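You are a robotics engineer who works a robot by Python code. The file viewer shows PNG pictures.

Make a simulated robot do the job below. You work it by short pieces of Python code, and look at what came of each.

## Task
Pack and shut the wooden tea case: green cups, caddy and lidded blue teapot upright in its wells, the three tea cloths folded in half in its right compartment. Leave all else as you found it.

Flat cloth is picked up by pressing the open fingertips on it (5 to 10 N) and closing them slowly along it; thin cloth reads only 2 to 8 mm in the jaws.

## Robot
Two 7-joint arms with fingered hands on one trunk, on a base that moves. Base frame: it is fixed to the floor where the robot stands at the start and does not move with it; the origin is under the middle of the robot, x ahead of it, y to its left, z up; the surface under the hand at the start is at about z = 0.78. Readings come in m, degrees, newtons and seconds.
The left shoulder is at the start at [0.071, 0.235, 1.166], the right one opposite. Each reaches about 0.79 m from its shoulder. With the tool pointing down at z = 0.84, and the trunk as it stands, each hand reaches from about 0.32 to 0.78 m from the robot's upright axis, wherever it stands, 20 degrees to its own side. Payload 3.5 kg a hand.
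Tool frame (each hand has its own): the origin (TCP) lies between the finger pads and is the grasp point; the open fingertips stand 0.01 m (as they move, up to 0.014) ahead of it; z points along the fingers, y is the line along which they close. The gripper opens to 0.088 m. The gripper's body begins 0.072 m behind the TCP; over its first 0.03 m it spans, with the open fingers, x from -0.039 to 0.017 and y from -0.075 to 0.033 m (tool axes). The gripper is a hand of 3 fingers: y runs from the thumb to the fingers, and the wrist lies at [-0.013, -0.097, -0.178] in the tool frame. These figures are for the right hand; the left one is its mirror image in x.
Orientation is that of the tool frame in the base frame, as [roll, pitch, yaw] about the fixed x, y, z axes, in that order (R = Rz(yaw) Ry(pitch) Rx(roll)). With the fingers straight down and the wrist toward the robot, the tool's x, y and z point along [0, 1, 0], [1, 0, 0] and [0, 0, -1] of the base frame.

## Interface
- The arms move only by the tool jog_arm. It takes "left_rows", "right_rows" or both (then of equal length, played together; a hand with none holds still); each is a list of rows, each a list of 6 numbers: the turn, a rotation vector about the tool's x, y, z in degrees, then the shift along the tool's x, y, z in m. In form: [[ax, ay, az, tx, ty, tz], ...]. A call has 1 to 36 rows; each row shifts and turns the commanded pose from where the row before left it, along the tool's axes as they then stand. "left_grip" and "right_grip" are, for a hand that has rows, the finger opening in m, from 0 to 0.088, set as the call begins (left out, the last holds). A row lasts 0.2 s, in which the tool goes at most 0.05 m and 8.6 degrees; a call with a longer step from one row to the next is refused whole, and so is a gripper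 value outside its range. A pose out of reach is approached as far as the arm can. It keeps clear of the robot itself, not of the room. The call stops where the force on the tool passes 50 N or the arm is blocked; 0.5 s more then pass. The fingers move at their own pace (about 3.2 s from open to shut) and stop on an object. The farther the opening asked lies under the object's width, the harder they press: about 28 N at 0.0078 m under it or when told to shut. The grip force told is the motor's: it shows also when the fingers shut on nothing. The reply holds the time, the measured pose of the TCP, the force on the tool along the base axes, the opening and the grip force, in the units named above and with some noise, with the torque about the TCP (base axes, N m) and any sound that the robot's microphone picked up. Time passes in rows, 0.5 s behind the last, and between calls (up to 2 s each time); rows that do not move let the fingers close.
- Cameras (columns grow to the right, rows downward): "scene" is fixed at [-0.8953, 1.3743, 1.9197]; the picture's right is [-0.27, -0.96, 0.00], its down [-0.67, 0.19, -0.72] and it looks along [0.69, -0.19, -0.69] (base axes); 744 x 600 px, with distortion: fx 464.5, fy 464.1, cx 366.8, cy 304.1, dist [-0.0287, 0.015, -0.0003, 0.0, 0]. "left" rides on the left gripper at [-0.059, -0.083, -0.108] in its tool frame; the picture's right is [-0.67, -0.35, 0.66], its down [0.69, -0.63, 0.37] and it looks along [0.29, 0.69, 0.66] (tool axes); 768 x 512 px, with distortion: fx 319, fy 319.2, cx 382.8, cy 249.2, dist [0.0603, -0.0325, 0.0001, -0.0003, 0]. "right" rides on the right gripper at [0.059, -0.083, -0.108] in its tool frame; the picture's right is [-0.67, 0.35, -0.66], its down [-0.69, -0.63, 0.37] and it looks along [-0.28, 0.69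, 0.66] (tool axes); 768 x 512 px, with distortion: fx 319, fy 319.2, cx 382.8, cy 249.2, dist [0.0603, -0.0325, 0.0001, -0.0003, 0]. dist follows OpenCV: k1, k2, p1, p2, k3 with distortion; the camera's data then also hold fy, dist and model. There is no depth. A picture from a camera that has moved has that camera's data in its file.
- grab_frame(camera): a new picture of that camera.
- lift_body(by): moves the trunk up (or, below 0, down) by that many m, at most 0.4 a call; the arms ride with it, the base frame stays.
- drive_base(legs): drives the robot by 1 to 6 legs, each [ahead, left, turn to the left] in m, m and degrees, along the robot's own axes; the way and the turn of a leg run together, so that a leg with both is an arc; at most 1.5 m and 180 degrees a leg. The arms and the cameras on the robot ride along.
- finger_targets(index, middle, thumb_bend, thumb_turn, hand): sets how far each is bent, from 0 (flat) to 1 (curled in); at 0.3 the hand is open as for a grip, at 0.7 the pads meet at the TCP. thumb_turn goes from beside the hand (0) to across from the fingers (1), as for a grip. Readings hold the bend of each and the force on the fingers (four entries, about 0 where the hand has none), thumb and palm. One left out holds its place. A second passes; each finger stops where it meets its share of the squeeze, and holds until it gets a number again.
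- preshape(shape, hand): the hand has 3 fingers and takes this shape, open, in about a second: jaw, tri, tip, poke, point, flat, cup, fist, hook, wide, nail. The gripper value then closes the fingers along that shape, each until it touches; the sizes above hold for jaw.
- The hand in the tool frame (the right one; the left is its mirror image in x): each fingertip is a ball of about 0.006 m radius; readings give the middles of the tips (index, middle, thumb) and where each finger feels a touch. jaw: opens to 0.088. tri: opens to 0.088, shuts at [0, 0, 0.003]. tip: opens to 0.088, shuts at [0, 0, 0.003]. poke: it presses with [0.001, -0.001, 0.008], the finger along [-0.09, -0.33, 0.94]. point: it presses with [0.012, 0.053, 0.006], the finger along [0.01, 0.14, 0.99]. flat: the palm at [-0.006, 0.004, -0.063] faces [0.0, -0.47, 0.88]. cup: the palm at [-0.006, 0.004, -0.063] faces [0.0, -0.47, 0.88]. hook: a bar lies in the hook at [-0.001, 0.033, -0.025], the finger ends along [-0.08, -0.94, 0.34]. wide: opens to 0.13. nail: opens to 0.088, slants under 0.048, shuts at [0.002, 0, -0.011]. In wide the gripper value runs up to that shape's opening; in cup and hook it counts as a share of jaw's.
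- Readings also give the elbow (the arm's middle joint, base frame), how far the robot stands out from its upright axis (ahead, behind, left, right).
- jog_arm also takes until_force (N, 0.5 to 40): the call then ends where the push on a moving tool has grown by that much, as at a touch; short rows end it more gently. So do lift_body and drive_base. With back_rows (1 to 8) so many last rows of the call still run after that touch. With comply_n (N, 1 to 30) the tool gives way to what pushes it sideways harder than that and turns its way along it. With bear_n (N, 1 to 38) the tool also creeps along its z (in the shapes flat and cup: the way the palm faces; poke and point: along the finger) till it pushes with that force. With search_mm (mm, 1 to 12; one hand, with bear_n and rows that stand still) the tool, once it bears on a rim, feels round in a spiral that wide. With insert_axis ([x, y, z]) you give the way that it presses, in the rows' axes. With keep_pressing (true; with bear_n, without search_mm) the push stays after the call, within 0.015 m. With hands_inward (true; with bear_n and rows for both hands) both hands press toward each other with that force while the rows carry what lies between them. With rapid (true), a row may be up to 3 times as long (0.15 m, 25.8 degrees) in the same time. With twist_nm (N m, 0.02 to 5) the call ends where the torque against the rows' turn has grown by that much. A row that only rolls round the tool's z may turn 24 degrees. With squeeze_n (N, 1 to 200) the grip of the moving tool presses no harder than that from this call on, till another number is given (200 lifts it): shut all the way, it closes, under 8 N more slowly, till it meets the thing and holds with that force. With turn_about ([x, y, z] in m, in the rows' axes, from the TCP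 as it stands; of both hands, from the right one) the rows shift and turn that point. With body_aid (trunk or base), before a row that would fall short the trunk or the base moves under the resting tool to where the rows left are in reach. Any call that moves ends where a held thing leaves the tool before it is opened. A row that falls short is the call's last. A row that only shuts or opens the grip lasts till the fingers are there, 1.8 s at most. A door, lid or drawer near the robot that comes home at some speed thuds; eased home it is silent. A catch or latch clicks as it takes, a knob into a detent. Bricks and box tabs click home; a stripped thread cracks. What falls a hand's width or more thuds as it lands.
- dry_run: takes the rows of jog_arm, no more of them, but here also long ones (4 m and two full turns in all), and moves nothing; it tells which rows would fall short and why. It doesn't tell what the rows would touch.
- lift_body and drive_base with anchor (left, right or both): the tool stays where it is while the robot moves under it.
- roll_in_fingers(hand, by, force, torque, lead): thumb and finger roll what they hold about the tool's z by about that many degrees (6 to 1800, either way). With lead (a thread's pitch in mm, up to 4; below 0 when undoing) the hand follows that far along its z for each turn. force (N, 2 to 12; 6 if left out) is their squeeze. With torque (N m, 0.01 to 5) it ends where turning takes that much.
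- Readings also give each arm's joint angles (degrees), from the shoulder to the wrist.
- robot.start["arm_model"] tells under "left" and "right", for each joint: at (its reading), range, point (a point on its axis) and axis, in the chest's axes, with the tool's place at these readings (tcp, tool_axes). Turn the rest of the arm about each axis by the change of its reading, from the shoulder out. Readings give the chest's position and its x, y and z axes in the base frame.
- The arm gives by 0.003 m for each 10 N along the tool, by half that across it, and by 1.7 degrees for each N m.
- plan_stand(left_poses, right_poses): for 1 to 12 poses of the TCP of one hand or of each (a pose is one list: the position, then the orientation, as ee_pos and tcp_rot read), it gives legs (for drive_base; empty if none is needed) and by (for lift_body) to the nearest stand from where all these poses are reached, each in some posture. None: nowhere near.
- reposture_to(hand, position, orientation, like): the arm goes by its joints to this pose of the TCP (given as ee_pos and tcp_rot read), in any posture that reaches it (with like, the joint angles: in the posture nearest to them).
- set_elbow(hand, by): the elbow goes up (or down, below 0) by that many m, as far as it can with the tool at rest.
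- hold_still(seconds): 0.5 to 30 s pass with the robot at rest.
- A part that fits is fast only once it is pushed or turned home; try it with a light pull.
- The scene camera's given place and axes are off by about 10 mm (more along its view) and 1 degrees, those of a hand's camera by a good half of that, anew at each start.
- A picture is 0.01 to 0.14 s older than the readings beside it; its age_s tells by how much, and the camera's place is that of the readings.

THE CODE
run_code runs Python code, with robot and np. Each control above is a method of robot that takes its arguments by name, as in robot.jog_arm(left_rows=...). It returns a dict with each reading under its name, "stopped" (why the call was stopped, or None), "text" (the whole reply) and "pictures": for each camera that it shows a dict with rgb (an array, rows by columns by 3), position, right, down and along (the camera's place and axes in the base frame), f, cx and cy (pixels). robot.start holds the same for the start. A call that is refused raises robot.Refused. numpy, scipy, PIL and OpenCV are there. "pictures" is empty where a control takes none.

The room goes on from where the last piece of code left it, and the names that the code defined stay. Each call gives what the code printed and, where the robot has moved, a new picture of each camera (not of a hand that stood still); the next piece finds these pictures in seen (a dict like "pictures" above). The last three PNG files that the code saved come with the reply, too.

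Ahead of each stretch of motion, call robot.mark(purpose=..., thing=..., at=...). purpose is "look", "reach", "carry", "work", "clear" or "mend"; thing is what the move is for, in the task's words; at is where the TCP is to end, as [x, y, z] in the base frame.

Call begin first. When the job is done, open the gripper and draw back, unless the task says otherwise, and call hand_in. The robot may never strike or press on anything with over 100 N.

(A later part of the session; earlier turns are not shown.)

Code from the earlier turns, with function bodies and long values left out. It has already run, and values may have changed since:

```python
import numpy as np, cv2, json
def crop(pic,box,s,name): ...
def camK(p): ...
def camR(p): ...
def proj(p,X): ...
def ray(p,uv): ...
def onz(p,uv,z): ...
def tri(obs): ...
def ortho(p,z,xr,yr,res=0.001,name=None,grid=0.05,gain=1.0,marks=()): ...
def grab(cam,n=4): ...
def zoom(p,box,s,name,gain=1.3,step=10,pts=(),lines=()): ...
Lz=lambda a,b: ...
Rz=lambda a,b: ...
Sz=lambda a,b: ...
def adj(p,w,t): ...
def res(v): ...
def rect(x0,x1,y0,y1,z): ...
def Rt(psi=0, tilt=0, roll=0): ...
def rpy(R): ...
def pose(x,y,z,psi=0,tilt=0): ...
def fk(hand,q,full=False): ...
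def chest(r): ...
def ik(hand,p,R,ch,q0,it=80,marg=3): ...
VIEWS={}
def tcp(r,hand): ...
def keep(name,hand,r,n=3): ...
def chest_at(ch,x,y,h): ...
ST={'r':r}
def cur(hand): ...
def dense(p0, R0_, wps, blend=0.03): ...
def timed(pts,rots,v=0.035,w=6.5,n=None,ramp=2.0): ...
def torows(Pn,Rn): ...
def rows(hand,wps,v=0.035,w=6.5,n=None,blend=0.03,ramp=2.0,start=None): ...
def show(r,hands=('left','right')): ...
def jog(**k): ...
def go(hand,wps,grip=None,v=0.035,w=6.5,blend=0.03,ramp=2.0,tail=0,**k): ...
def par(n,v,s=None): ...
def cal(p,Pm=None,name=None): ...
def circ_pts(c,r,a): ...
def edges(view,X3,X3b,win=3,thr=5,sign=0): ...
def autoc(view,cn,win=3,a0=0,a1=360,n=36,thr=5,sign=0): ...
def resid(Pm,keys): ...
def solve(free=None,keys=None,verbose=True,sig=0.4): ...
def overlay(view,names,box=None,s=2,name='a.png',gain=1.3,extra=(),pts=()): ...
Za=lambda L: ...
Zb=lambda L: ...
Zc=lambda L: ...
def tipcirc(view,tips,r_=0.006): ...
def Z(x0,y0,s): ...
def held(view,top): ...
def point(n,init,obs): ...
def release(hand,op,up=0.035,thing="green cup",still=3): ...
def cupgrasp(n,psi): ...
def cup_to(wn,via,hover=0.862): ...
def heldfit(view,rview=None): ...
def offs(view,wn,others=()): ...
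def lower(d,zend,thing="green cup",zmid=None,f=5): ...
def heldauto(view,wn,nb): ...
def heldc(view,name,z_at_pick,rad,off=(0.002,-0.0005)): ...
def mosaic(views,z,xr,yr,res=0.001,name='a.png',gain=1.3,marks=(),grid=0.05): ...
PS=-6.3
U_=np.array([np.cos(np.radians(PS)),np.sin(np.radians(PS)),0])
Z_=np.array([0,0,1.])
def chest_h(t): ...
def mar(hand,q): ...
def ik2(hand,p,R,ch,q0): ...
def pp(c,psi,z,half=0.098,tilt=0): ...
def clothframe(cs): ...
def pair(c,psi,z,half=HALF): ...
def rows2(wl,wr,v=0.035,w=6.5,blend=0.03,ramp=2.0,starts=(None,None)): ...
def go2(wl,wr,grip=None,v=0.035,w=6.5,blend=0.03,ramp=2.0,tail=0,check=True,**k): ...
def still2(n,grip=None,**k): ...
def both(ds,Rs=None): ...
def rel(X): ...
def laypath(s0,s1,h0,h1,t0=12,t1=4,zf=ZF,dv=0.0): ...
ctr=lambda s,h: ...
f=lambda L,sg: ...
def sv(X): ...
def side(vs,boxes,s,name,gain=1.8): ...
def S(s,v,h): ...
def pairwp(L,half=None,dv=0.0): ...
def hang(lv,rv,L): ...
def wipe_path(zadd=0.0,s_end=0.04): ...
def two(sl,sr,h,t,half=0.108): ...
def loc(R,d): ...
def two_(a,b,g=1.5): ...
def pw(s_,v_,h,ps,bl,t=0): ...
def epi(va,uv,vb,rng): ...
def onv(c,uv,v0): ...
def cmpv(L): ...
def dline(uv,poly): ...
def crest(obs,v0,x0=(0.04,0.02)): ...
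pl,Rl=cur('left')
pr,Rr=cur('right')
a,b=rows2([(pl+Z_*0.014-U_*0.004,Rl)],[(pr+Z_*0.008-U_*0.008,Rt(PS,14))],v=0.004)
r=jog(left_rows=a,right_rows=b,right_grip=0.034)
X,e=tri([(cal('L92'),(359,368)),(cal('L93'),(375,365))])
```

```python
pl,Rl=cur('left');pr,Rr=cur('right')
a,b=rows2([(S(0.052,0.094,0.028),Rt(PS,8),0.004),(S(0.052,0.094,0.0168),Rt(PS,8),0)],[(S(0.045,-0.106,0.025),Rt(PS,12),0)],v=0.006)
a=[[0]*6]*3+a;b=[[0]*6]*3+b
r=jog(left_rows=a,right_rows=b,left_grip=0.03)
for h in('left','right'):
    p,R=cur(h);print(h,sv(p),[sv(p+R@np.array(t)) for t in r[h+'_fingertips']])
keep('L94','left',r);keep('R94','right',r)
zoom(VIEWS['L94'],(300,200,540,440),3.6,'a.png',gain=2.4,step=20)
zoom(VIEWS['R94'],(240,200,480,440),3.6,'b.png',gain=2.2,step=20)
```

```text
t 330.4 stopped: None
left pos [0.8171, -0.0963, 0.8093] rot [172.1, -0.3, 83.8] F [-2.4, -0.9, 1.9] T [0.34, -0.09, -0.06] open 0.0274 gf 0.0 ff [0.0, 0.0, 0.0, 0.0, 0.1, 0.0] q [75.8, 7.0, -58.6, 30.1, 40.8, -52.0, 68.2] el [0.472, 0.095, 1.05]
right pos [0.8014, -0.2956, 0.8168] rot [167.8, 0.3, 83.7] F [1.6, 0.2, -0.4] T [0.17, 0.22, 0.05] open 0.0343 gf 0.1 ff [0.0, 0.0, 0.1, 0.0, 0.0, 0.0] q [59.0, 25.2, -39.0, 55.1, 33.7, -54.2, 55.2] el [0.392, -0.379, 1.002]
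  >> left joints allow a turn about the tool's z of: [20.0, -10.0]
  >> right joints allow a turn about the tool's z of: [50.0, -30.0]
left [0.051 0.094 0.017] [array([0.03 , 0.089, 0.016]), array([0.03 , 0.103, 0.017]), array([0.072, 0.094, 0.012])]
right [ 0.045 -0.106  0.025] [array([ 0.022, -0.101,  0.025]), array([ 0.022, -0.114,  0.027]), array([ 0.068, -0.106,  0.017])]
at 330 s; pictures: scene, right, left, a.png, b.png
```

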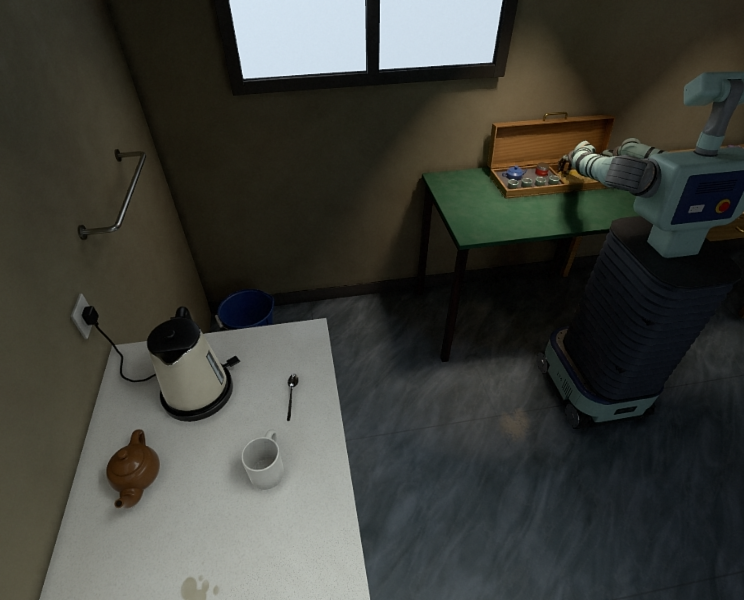

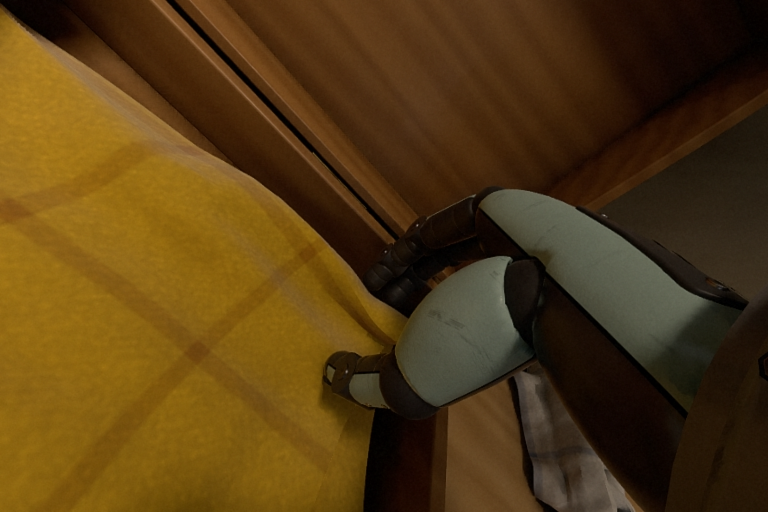

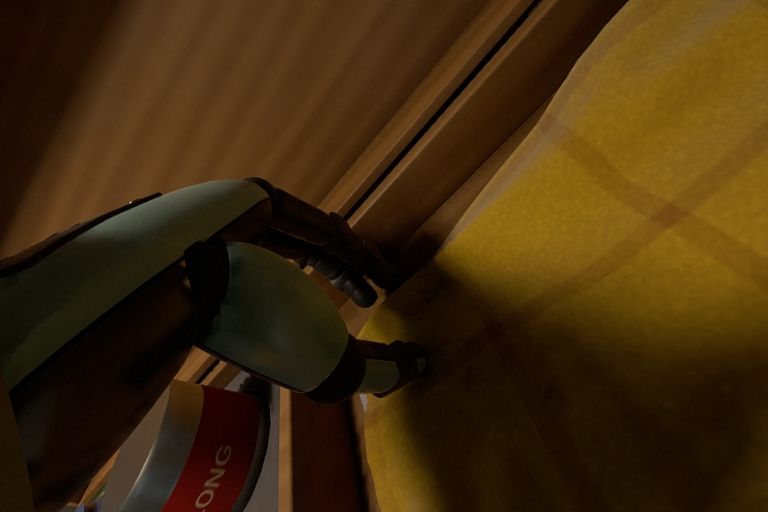

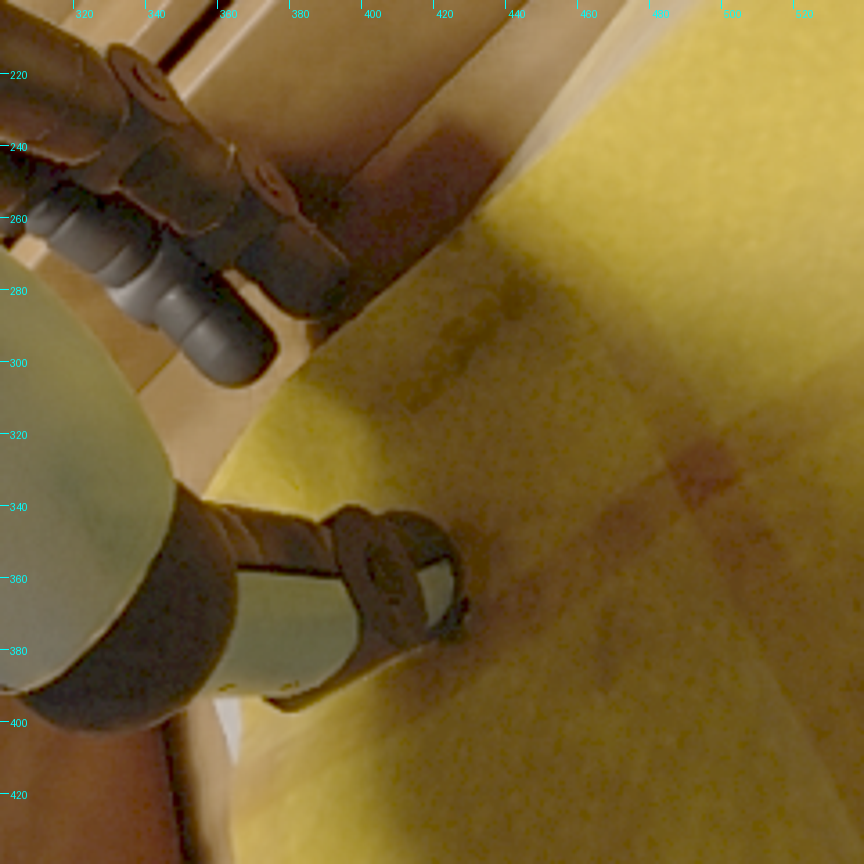

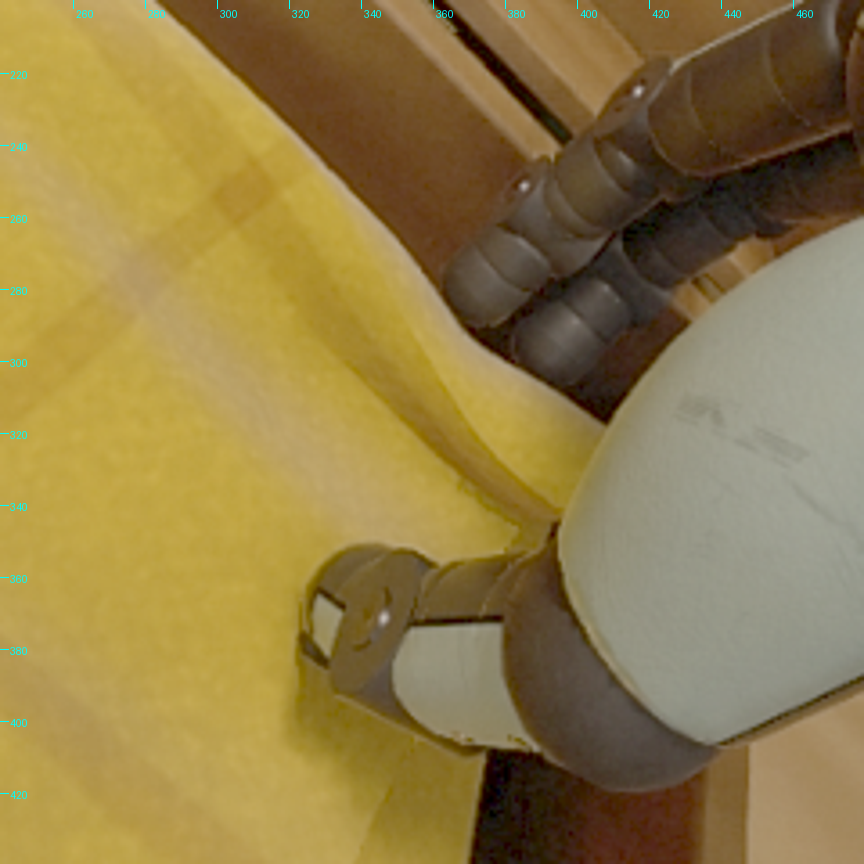

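```python
r=go('right',[(S(0.039,-0.106,0.027),Rt(PS,6),0.002),(S(0.040,-0.106,0.0222),Rt(PS,3),0)],v=0.005);ST['r']=r
keep('R95','right',r)
p,R=cur('right');print([sv(p+R@np.array(t)) for t in r['right_fingertips']])
zoom(VIEWS['R95'],(240,200,480,440),3.6,'b.png',gain=2.2,step=20)
```

```text
t 331.8 stopped: None
right pos [0.807, -0.2961, 0.814] rot [176.9, -0.3, 83.8] F [-0.8, 1.8, 1.1] T [-0.1, -0.04, -0.2] open 0.0338 gf 0.0 ff [0.1, 0.7, 0.0, 0.0, 0.0, 0.1] q [66.4, 21.3, -37.7, 40.3, 46.5, -57.0, 44.4] el [0.417, -0.3511, 1.03]
  >> right_touch: [-, [-0.0089, 0.0419, -0.0084], -]
  >> right joints allow a turn about the tool's z of: [30.0, -20.0]
[array([ 0.017, -0.101,  0.019]), array([ 0.016, -0.115,  0.019]), array([ 0.063, -0.106,  0.018])]
at 332 s; pictures: scene, right, b.png
```

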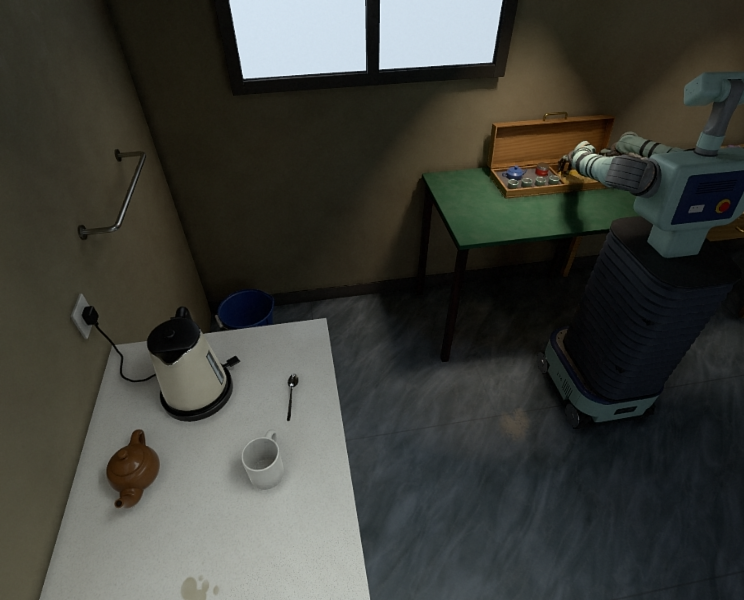

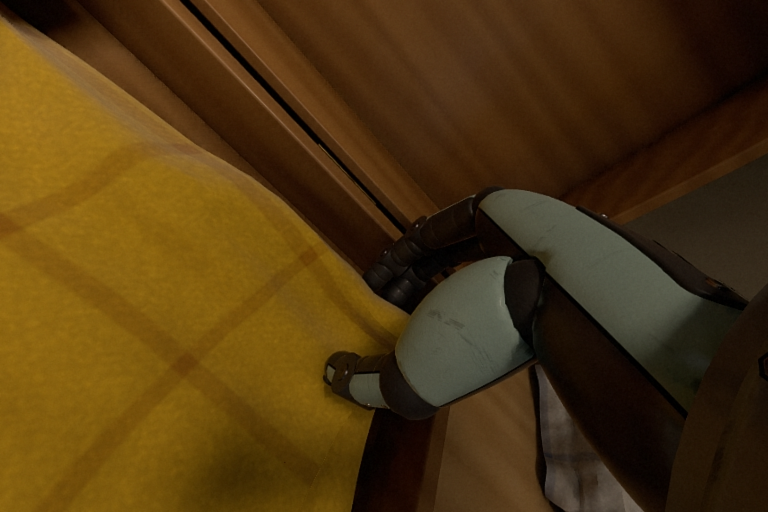

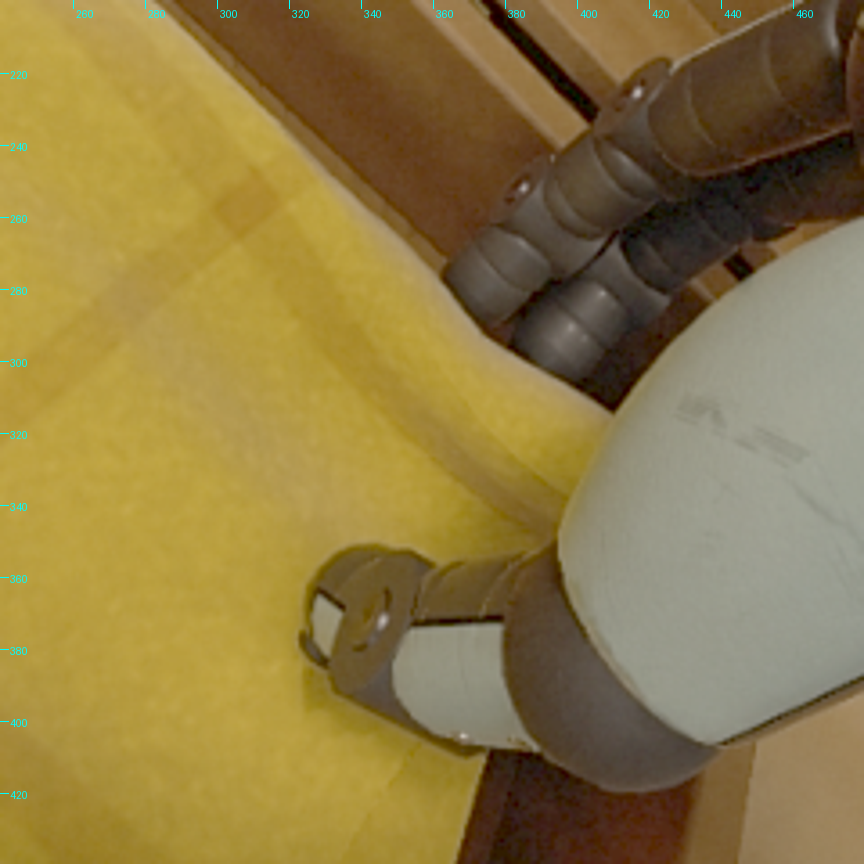

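```python
pl,Rl=cur('left');pr,Rr=cur('right')
a=[[0]*6]+[loc(Rl,-Z_*0.0004+U_*0.0007)]*4+[[0]*6]*3
b=[[0]*6]+[loc(Rr,-Z_*0.0006)]*4+[[0]*6]*3
r=jog(left_rows=a,right_rows=b,left_grip=0.0015,right_grip=0.0015,squeeze_n=10)
print(r['left_fingertips'],r['right_fingertips'])
for h in('left','right'):
    p,R=cur(h);print(h,sv(p),[sv(p+R@np.array(t)) for t in r[h+'_fingertips']])
keep('L96','left',r);keep('R96','right',r)
zoom(VIEWS['L96'],(300,200,540,440),3.6,'a.png',gain=2.4,step=20)
zoom(VIEWS['R96'],(240,200,480,440),3.6,'b.png',gain=2.2,step=20)
```

```text
t 335.1 stopped: None
left pos [0.8204, -0.0962, 0.8088] rot [172.0, -0.3, 83.9] F [-2.3, 0.2, 5.5] T [0.33, -0.14, 0.02] open 0.0 gf 10.2 ff [0.0, 0.1, 0.0, 0.0, 0.1, 0.0] q [77.0, 5.3, -58.5, 25.7, 41.2, -49.5, 65.9] el [0.47, 0.085, 1.054]
right pos [0.8068, -0.2959, 0.812] rot [177.0, -0.3, 83.8] F [0.2, 1.4, 0.5] T [0.03, 0.01, -0.11] open 0.0 gf 9.6 ff [0.0, 0.0, 0.0, 0.0, 0.0, 0.0] q [66.5, 21.1, -37.8, 39.6, 46.5, -56.5, 44.0] el [0.417, -0.35, 1.03]
  >> left_mean force: [-2.26, 0.12, 5.42]
  >> right_mean force: [0.18, 1.37, 0.47]
  >> left joints allow a turn about the tool's z of: [20.0, -10.0]
  >> right joints allow a turn about the tool's z of: [30.0, -20.0]
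[[-0.007, -0.0001, 0.0029], [0.0092, 0.0063, 0.004], [0.0015, 0.0008, 0.0018]] [[0.0037, 0.0015, 0.003], [-0.0099, 0.0021, 0.0041], [-0.0012, -0.0108, 0.0039]]
left [0.048 0.094 0.017] [array([0.048, 0.087, 0.014]), array([0.041, 0.103, 0.014]), array([0.047, 0.096, 0.015])]
right [ 0.04  -0.106  0.02 ] [array([ 0.038, -0.102,  0.017]), array([ 0.037, -0.116,  0.016]), array([ 0.05 , -0.107,  0.016])]
at 335 s; pictures: scene, right, left, a.png, b.png
```

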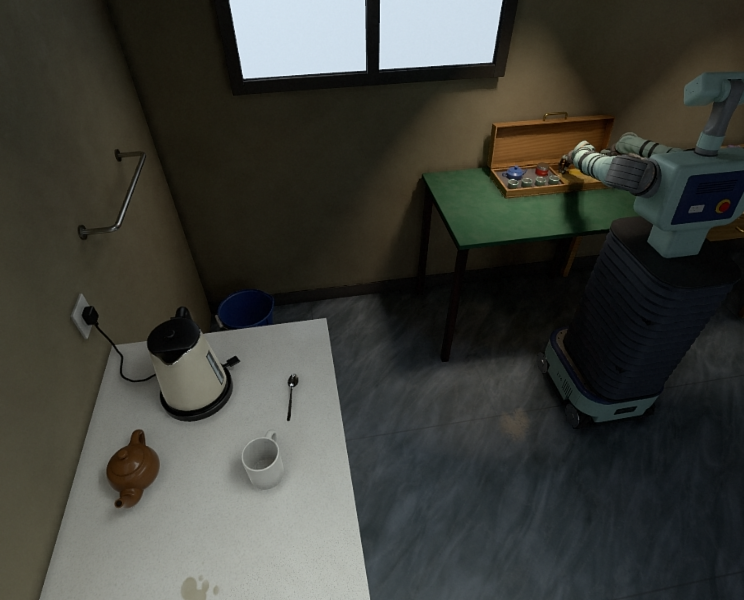

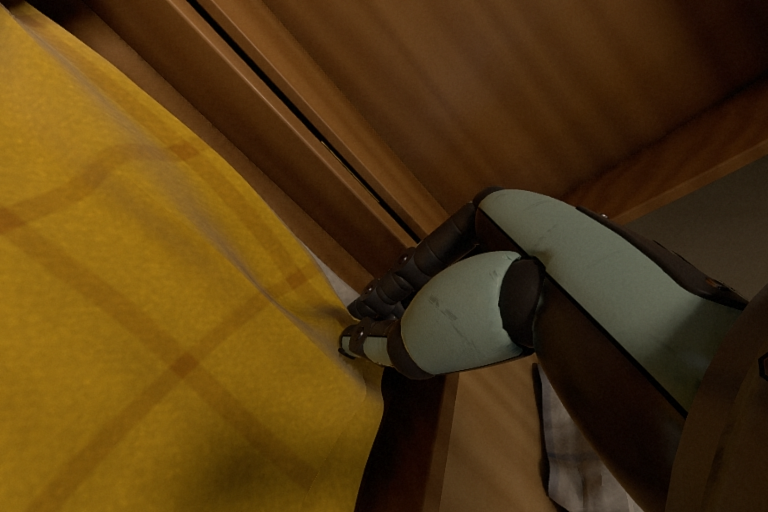

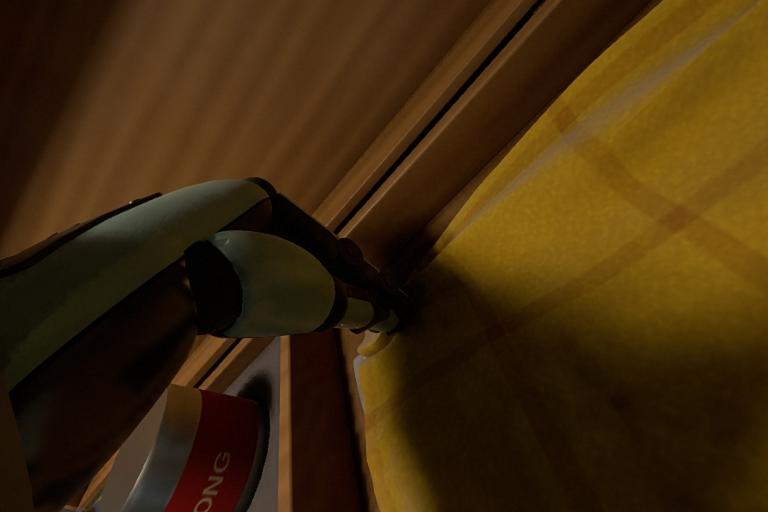

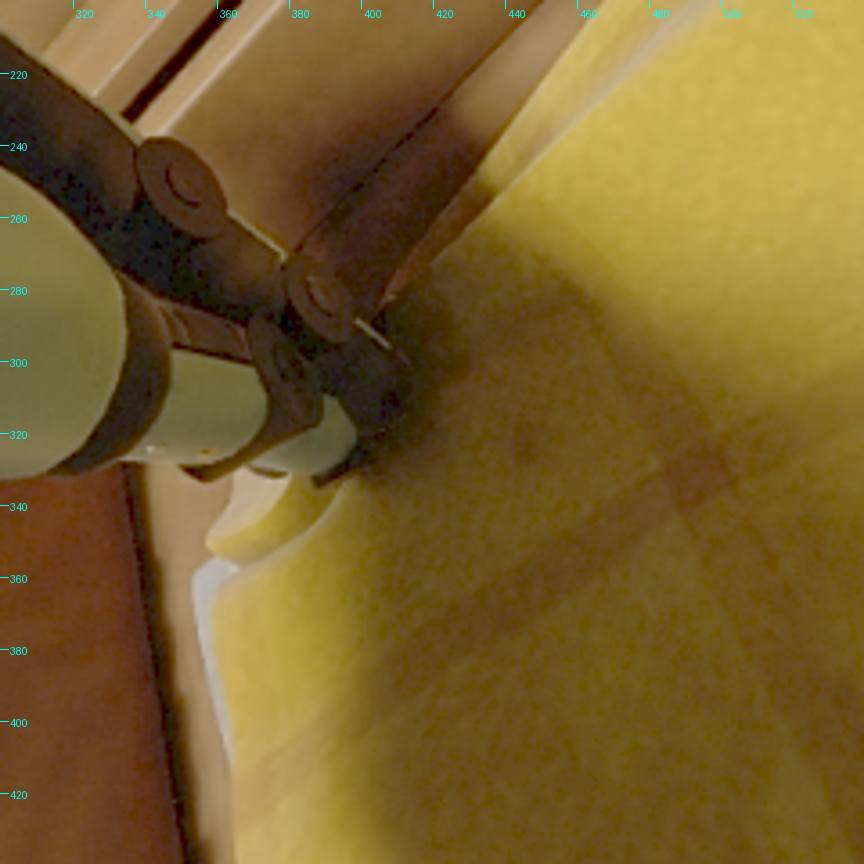

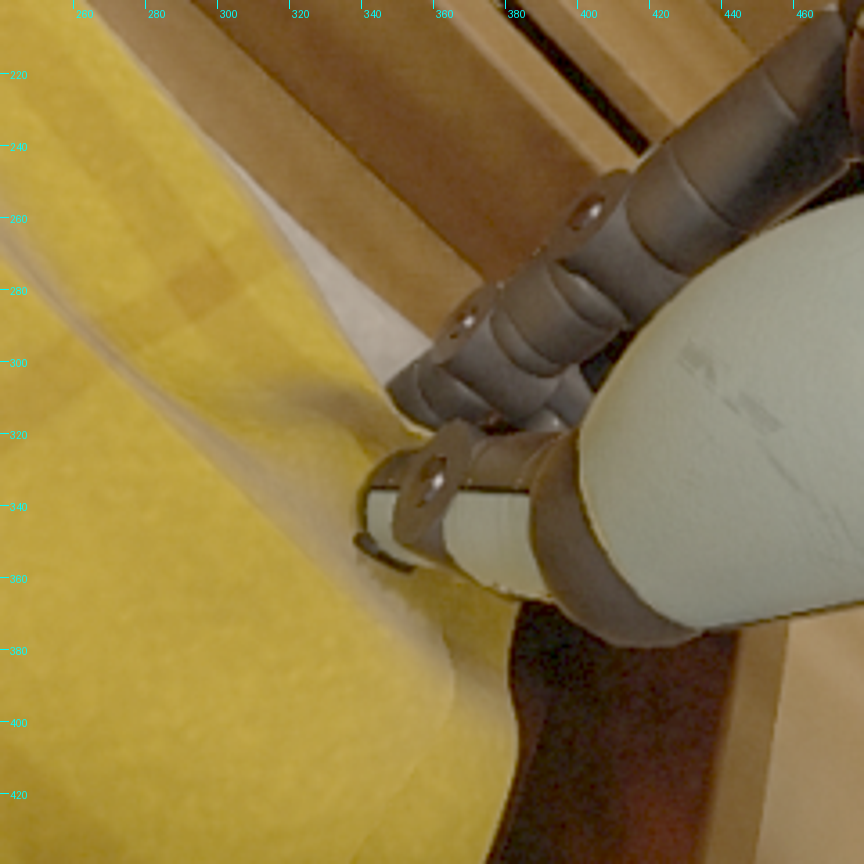

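```python
wl,wr=both([Z_*0.02-U_*0.012])
r=go2(wl,wr,v=0.008)
print(r['left_fingertips'],r['right_fingertips'])
keep('L97','left',r);keep('R97','right',r)
zoom(VIEWS['L97'],(300,200,540,440),3.6,'a.png',gain=2.4,step=20)
zoom(VIEWS['R97'],(240,200,480,440),3.6,'b.png',gain=2.2,step=20)
```

```text
t 337.3 stopped: None
left pos [0.8072, -0.095, 0.8276] rot [172.0, -0.3, 83.8] F [-0.1, -0.3, 0.1] T [0.17, 0.13, -0.08] open 0.0 gf 2.6 ff [0.0, 0.1, 0.0, 0.0, 0.0, 0.0] q [74.6, 12.8, -60.2, 43.4, 42.9, -60.6, 74.8] el [0.479, 0.125, 1.048]
right pos [0.7955, -0.295, 0.8317] rot [177.0, -0.3, 83.8] F [0.4, 1.8, -0.6] T [0.01, 0.14, -0.03] open 0.0 gf 10.1 ff [0.0, 0.0, 0.0, 0.1, 0.1, 0.1] q [64.2, 25.4, -38.7, 51.2, 48.4, -64.0, 50.5] el [0.408, -0.374, 1.025]
  >> left joints allow a turn about the tool's z of: [30.0, -20.0]
  >> right joints allow a turn about the tool's z of: [40.0, -40.0]
[[-0.0063, 0.0013, 0.0034], [0.0096, 0.0029, 0.0039], [0.002, -0.0011, 0.0013]] [[0.0037, 0.0015, 0.003], [-0.0099, 0.0021, 0.0041], [-0.0012, -0.0108, 0.0039]]
at 338 s; pictures: scene, right, left, a.png, b.png
```

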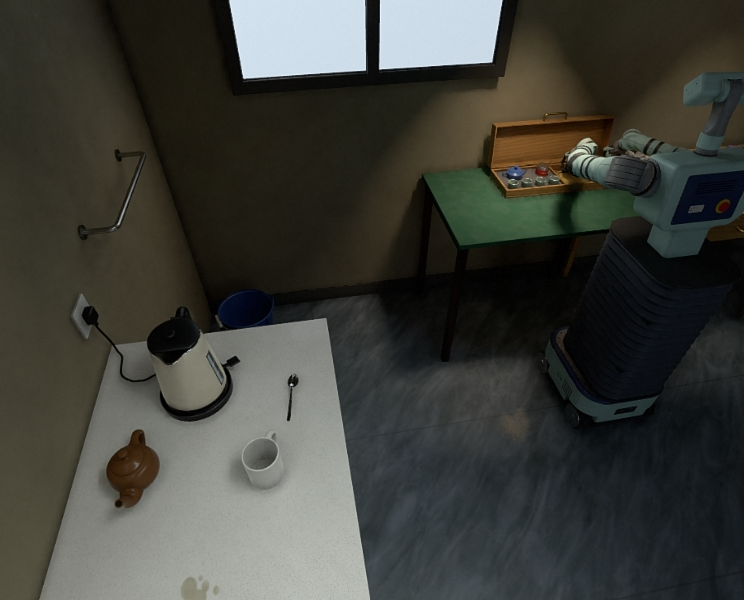

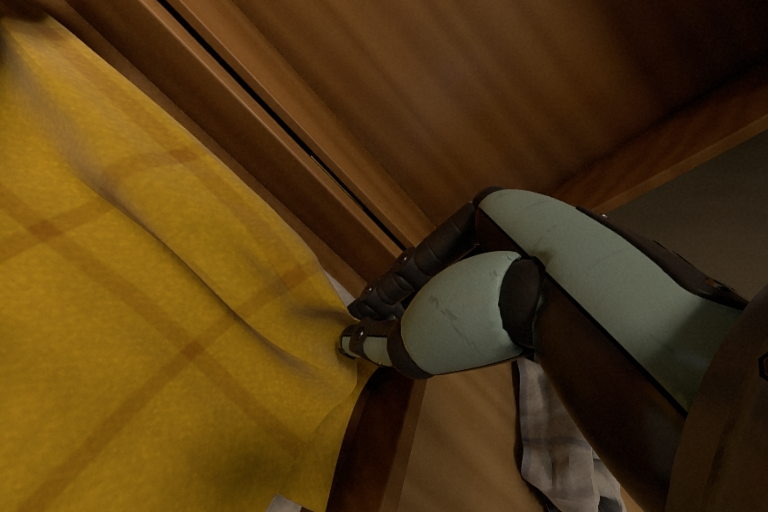

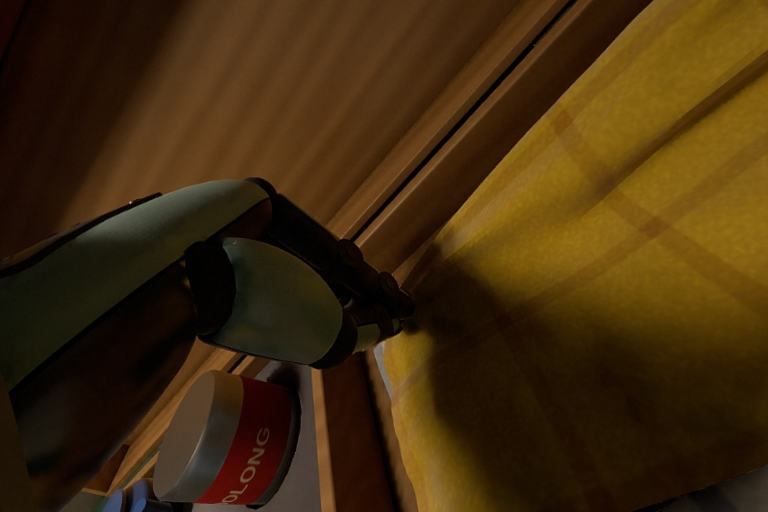

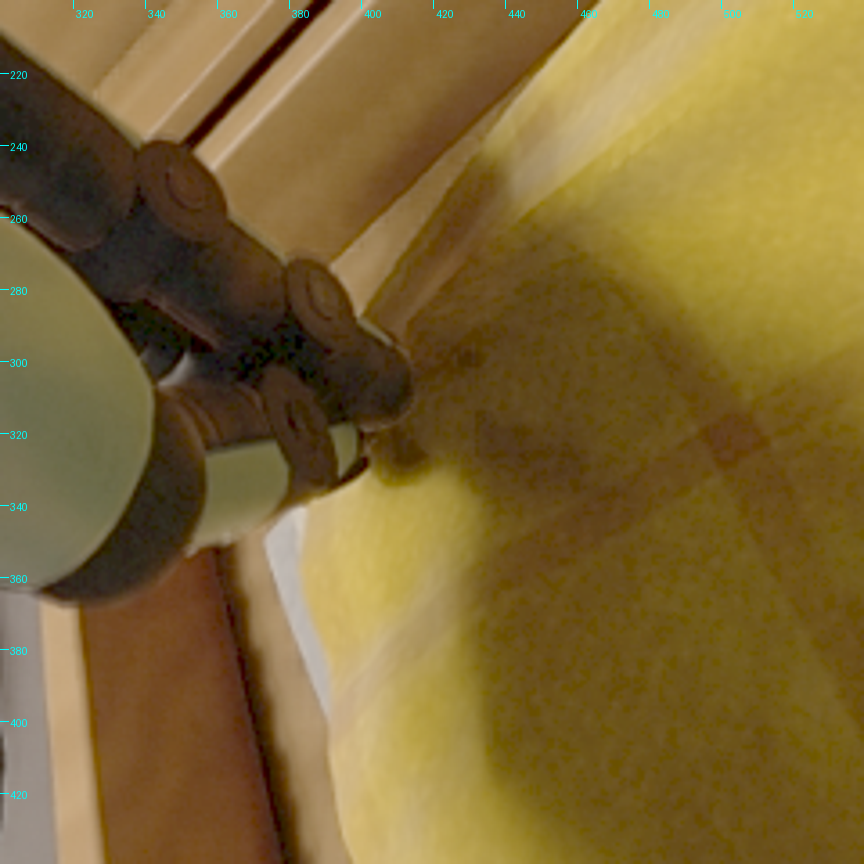

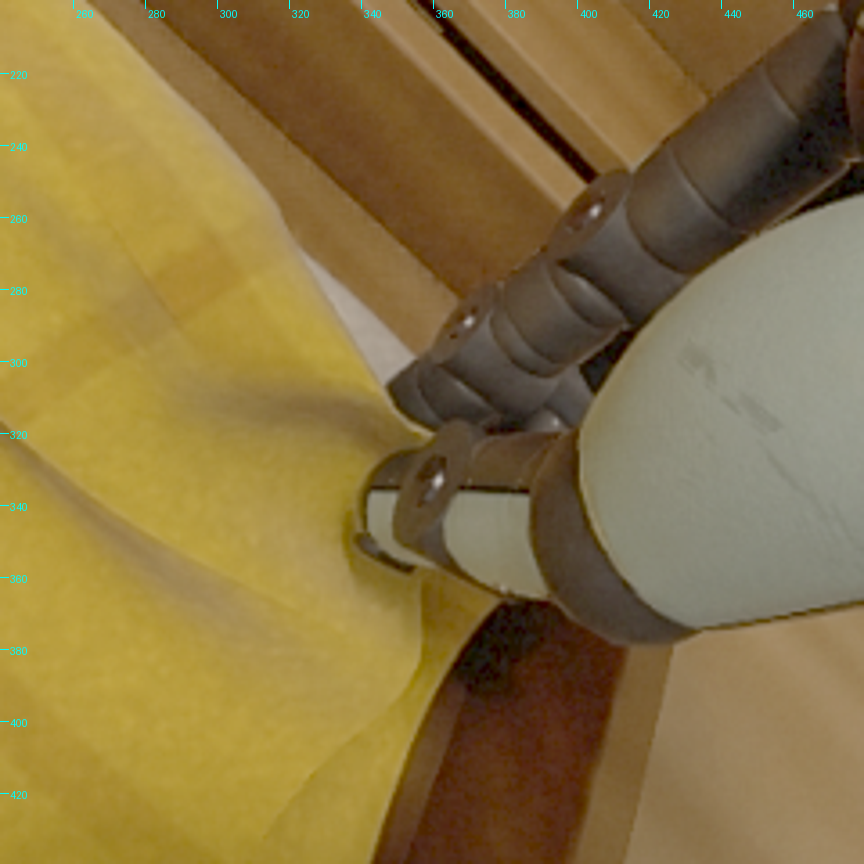

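```python
cmpv([('cross',0.80,[('R90',(284,476)),('R97',(278,495))]),
      ('ynear-.06',0.80,[('R90',(204,358)),('R93',(177,370)),('R96',(184,366)),('R97',(194,350))]),
      ('ynear.06',0.80,[('L90',(546,334)),('L93',(522,342)),('L96',(494,332)),('L97',(503,322))])])
hang('L97','R97',[('near0',(652,227),(44,230)),('mid0',(562,125),(180,156)),('wave0',(600,187),(108,185))])
mosaic(['L97','R97'],0.80,(0.68,0.90),(-0.36,-0.04),0.0004,'c.png',gain=1.8,grid=0.02)
zoom(VIEWS['R97'],(0,100,440,512),2.3,'b.png',gain=1.6,step=20)
zoom(VIEWS['L97'],(340,0,768,512),2.0,'a.png',gain=2.2,step=20)
```

```text
cross [array([ 0.111, -0.125]), array([ 0.113, -0.12 ])]
ynear-.06 [array([ 0.09 , -0.066]), array([ 0.088, -0.061]), array([ 0.09 , -0.061]), array([ 0.09 , -0.062])]
ynear.06 [array([0.088, 0.055]), array([0.084, 0.06 ]), array([0.081, 0.061]), array([0.082, 0.06 ])]
near0 [0.085 0.001 0.004] 1.4
mid0 [ 0.045 -0.008  0.031] 1.3
wave0 [0.065 0.    0.014] 4.3
at 338 s; pictures: c.png, b.png, a.png
```

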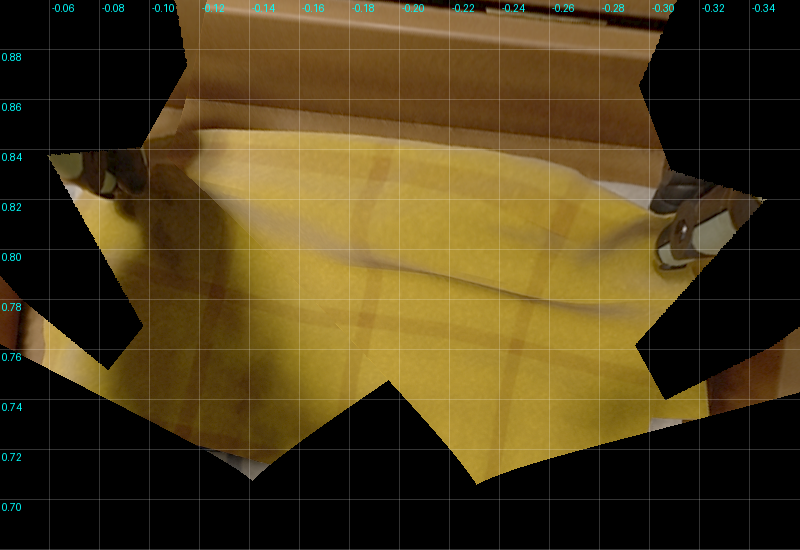

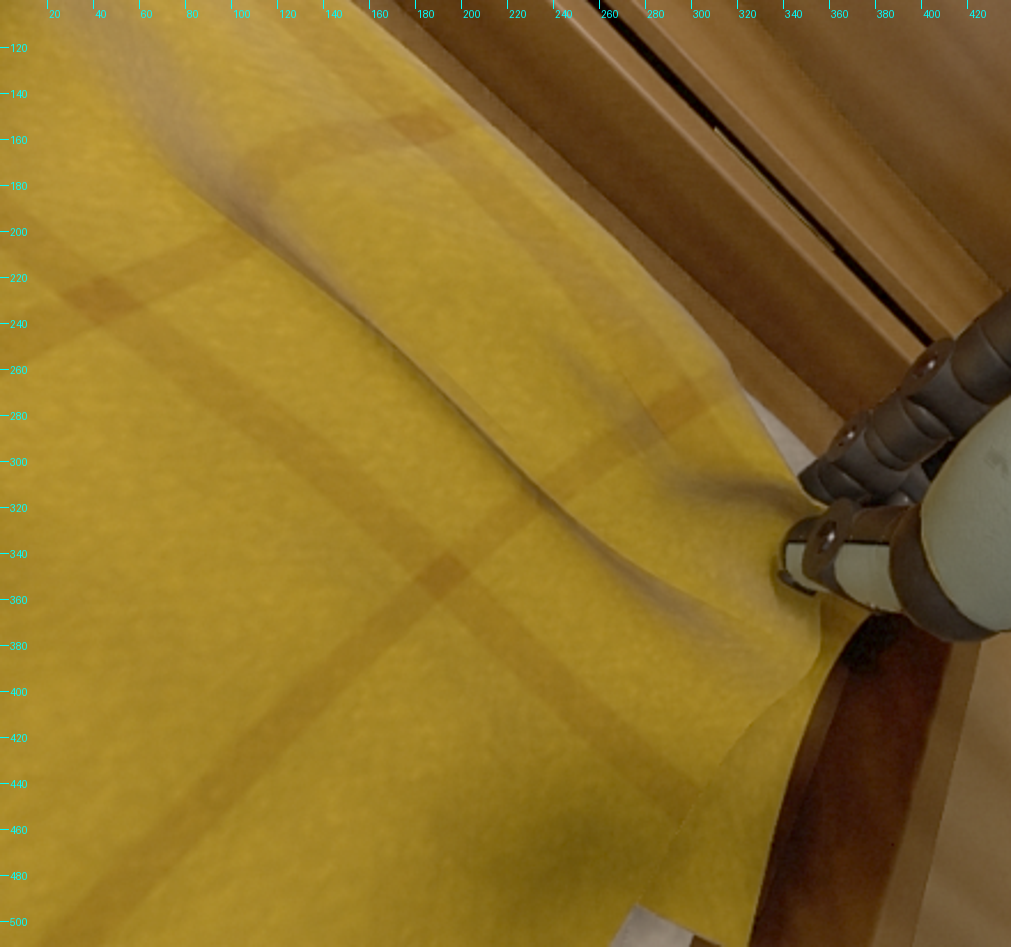

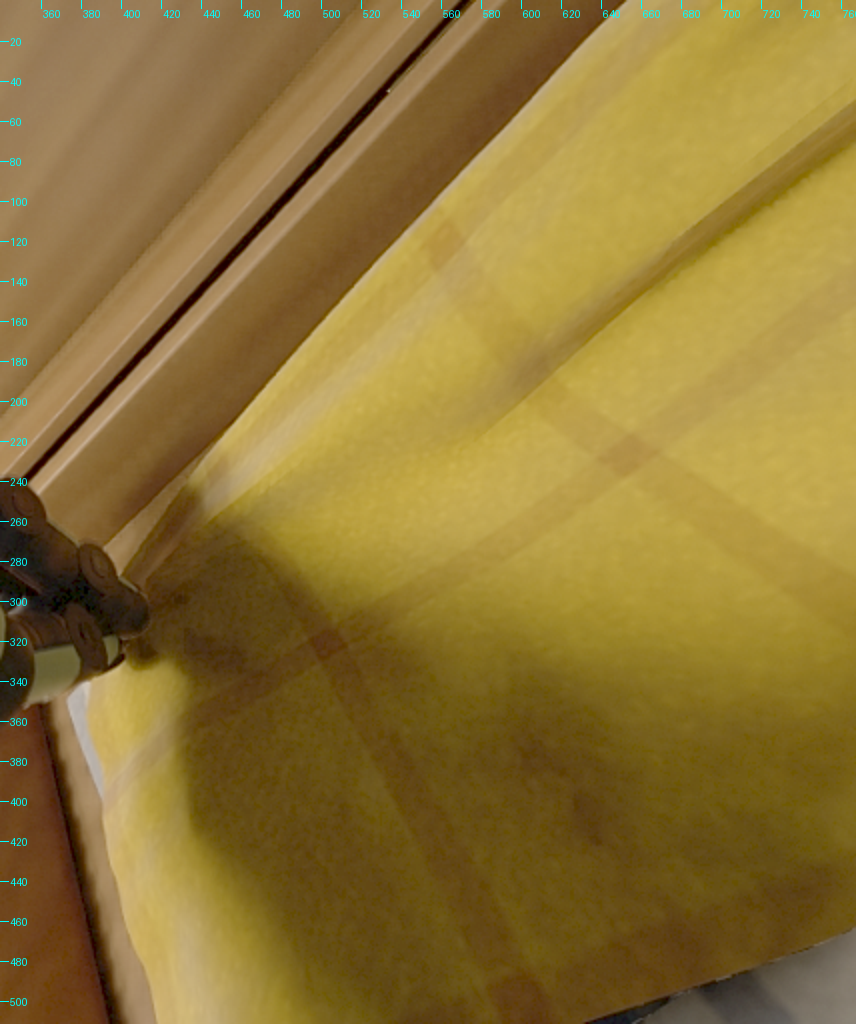

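```python
pr,Rr=cur('right');print(sv(pr))
robot.mark(purpose='mend',thing='yellow tea cloth',at=[float(x) for x in S(0.055,-0.106,0.022)])
r=go('right',[(S(0.055,-0.106,0.0225),Rt(PS,0),0)],v=0.005);ST['r']=r
keep('L98','left',r);keep('R98','right',r)
zoom(VIEWS['R98'],(0,100,440,512),2.3,'b.png',gain=1.6,step=20)
zoom(VIEWS['L98'],(340,0,768,512),2.0,'a.png',gain=2.2,step=20)
```

```text
[ 0.051 -0.106  0.04 ]
t 339.6 stopped: None
right pos [0.7918, -0.2938, 0.8149] rot [179.8, 0.1, 83.9] F [-0.4, -0.7, 0.7] T [0.29, 0.05, 0.09] open 0.0 gf 9.8 ff [0.0, 0.0, 0.0, 0.0, 0.1, 0.0] q [65.0, 23.5, -38.9, 46.3, 49.9, -63.5, 47.8] el [0.412, -0.363, 1.026]
  >> right joints allow a turn about the tool's z of: [40.0, -30.0]
at 340 s; pictures: scene, right, b.png, a.png
```

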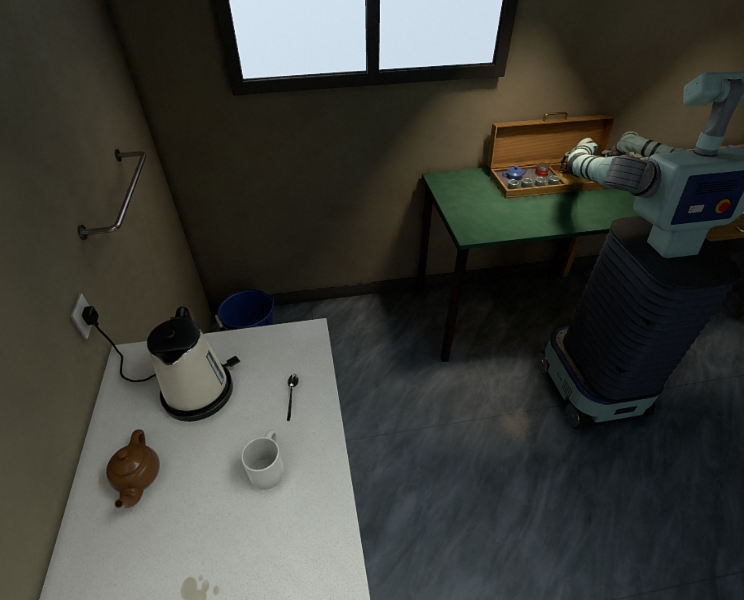

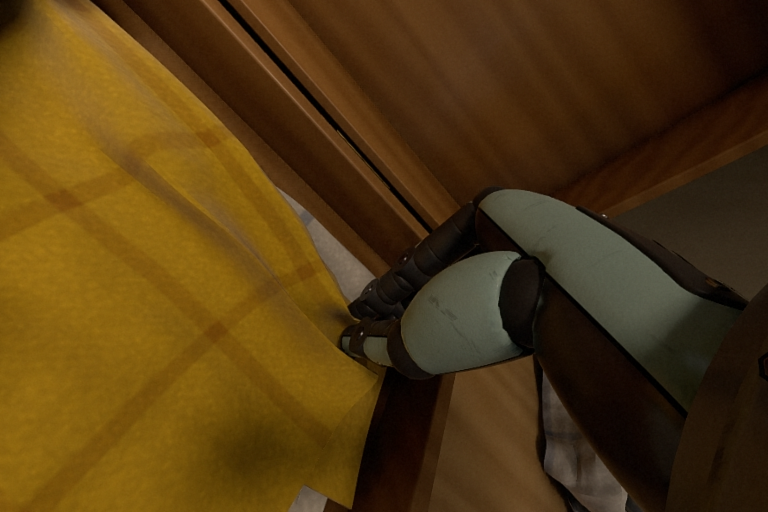

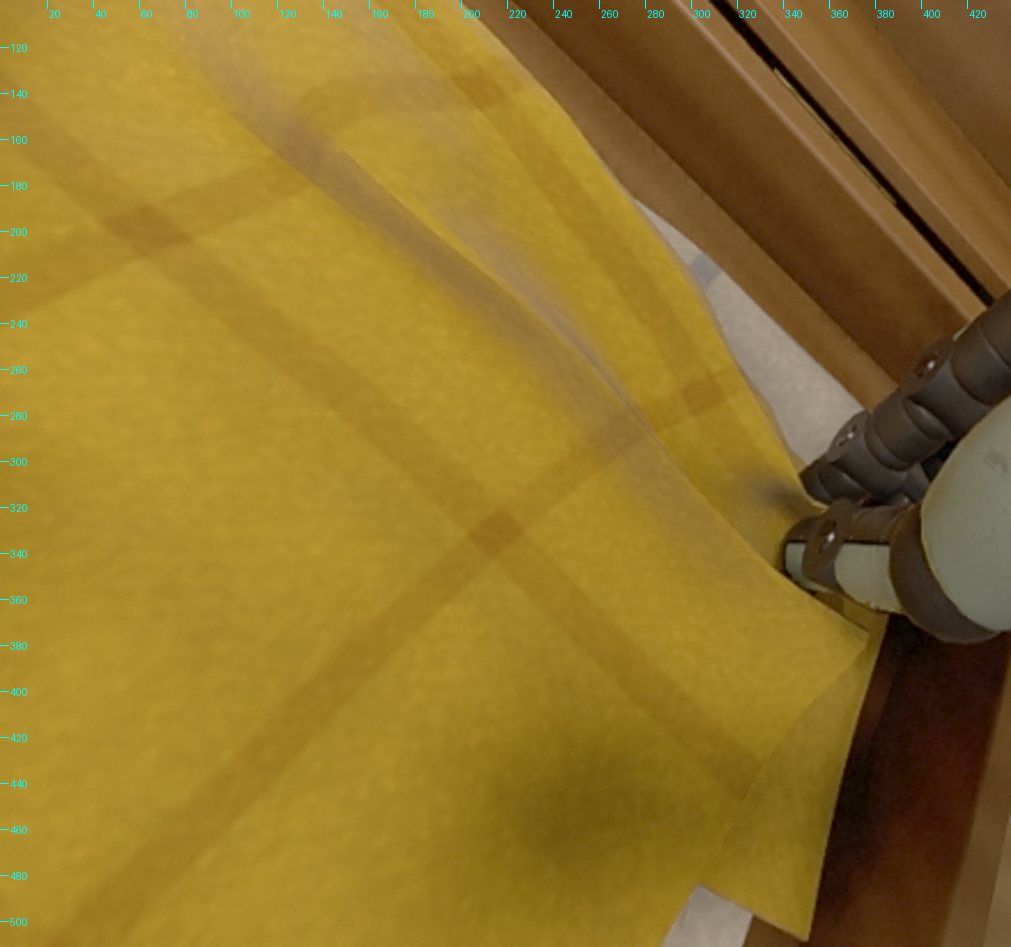

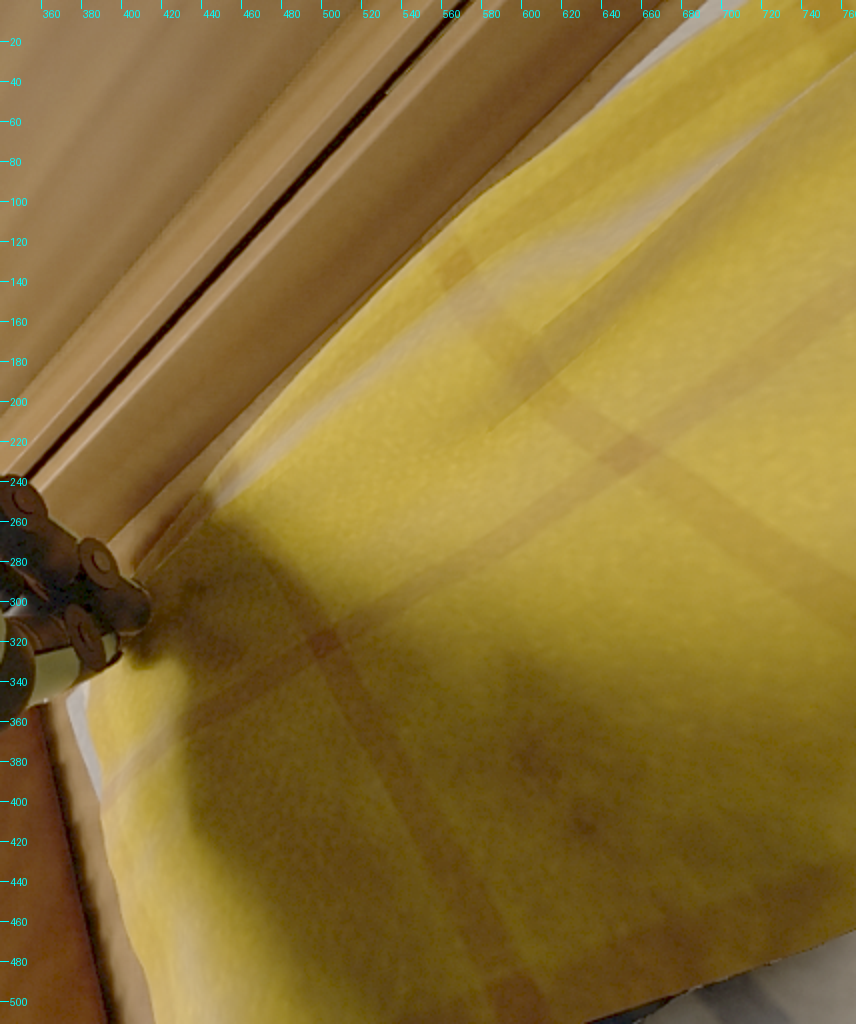

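```python
cmpv([('cross',0.80,[('R90',(284,476)),('R97',(278,495)),('R98',(303,484))]),
      ('ybot',0.80,[('R90',(319,490)),('R98',(351,507))]),
      ('ynear-.06',0.80,[('R97',(194,350)),('R98',(214,332))]),
      ('ynearR',0.80,[('R90',(300,441)),('R98',(326,440))])])
for v0 in(-0.118,-0.124,-0.13):print('ridge end',onv(cal('R98'),(377,374),v0))
for v0 in(-0.13,-0.136,-0.142):print('bottom edge',onv(cal('R98'),(385,368),v0),onv(cal('R98'),(370,415),v0))
hang('L98','R98',[('near0',(652,227),(62,197)),('mid0',(567,132),(208,138))])
print(sv(onz(cal('R98'),(345,250),0.80).ravel()))
```

```text
cross [array([ 0.111, -0.125]), array([ 0.113, -0.12 ]), array([ 0.113, -0.119])]
ybot [array([ 0.108, -0.145]), array([ 0.111, -0.142])]
ynear-.06 [array([ 0.09 , -0.062]), array([ 0.091, -0.061])]
ynearR [array([ 0.096, -0.126]), array([ 0.098, -0.12 ])]
ridge end [ 0.074 -0.118  0.028]
ridge end [ 0.069 -0.124  0.019]
ridge end [ 0.064 -0.13   0.01 ]
bottom edge [ 0.062 -0.13   0.014] [ 0.083 -0.13   0.016]
bottom edge [ 0.056 -0.136  0.005] [ 0.08  -0.136  0.007]
bottom edge [ 0.051 -0.142 -0.004] [ 0.076 -0.142 -0.002]
near0 [0.085 0.001 0.005] 2.6
mid0 [ 0.042 -0.01   0.023] 1.0
[ 0.021 -0.084  0.008]
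at 340 s; pictures: none, as the robot has not moved
```

```python
r=go('right',[(S(0.065,-0.106,0.0225),Rt(PS,0),0)],v=0.005);ST['r']=r
keep('R99','right',r)
zoom(VIEWS['R99'],(100,160,440,512),2.6,'b.png',gain=1.6,step=20)
```

```text
t 340.7 stopped: None
right pos [0.7811, -0.2941, 0.8146] rot [-179.7, 0.0, 83.4] F [0.0, 0.8, 0.4] T [0.27, 0.18, -0.08] open 0.0 gf 10.4 ff [0.0, 0.1, 0.1, 0.0, 0.0, 0.1] q [62.9, 24.9, -38.5, 51.5, 49.8, -66.8, 51.0] el [0.405, -0.373, 1.019]
  >> right joints allow a turn about the tool's z of: [40.0, -40.0]
at 341 s; pictures: scene, right, b.png
```

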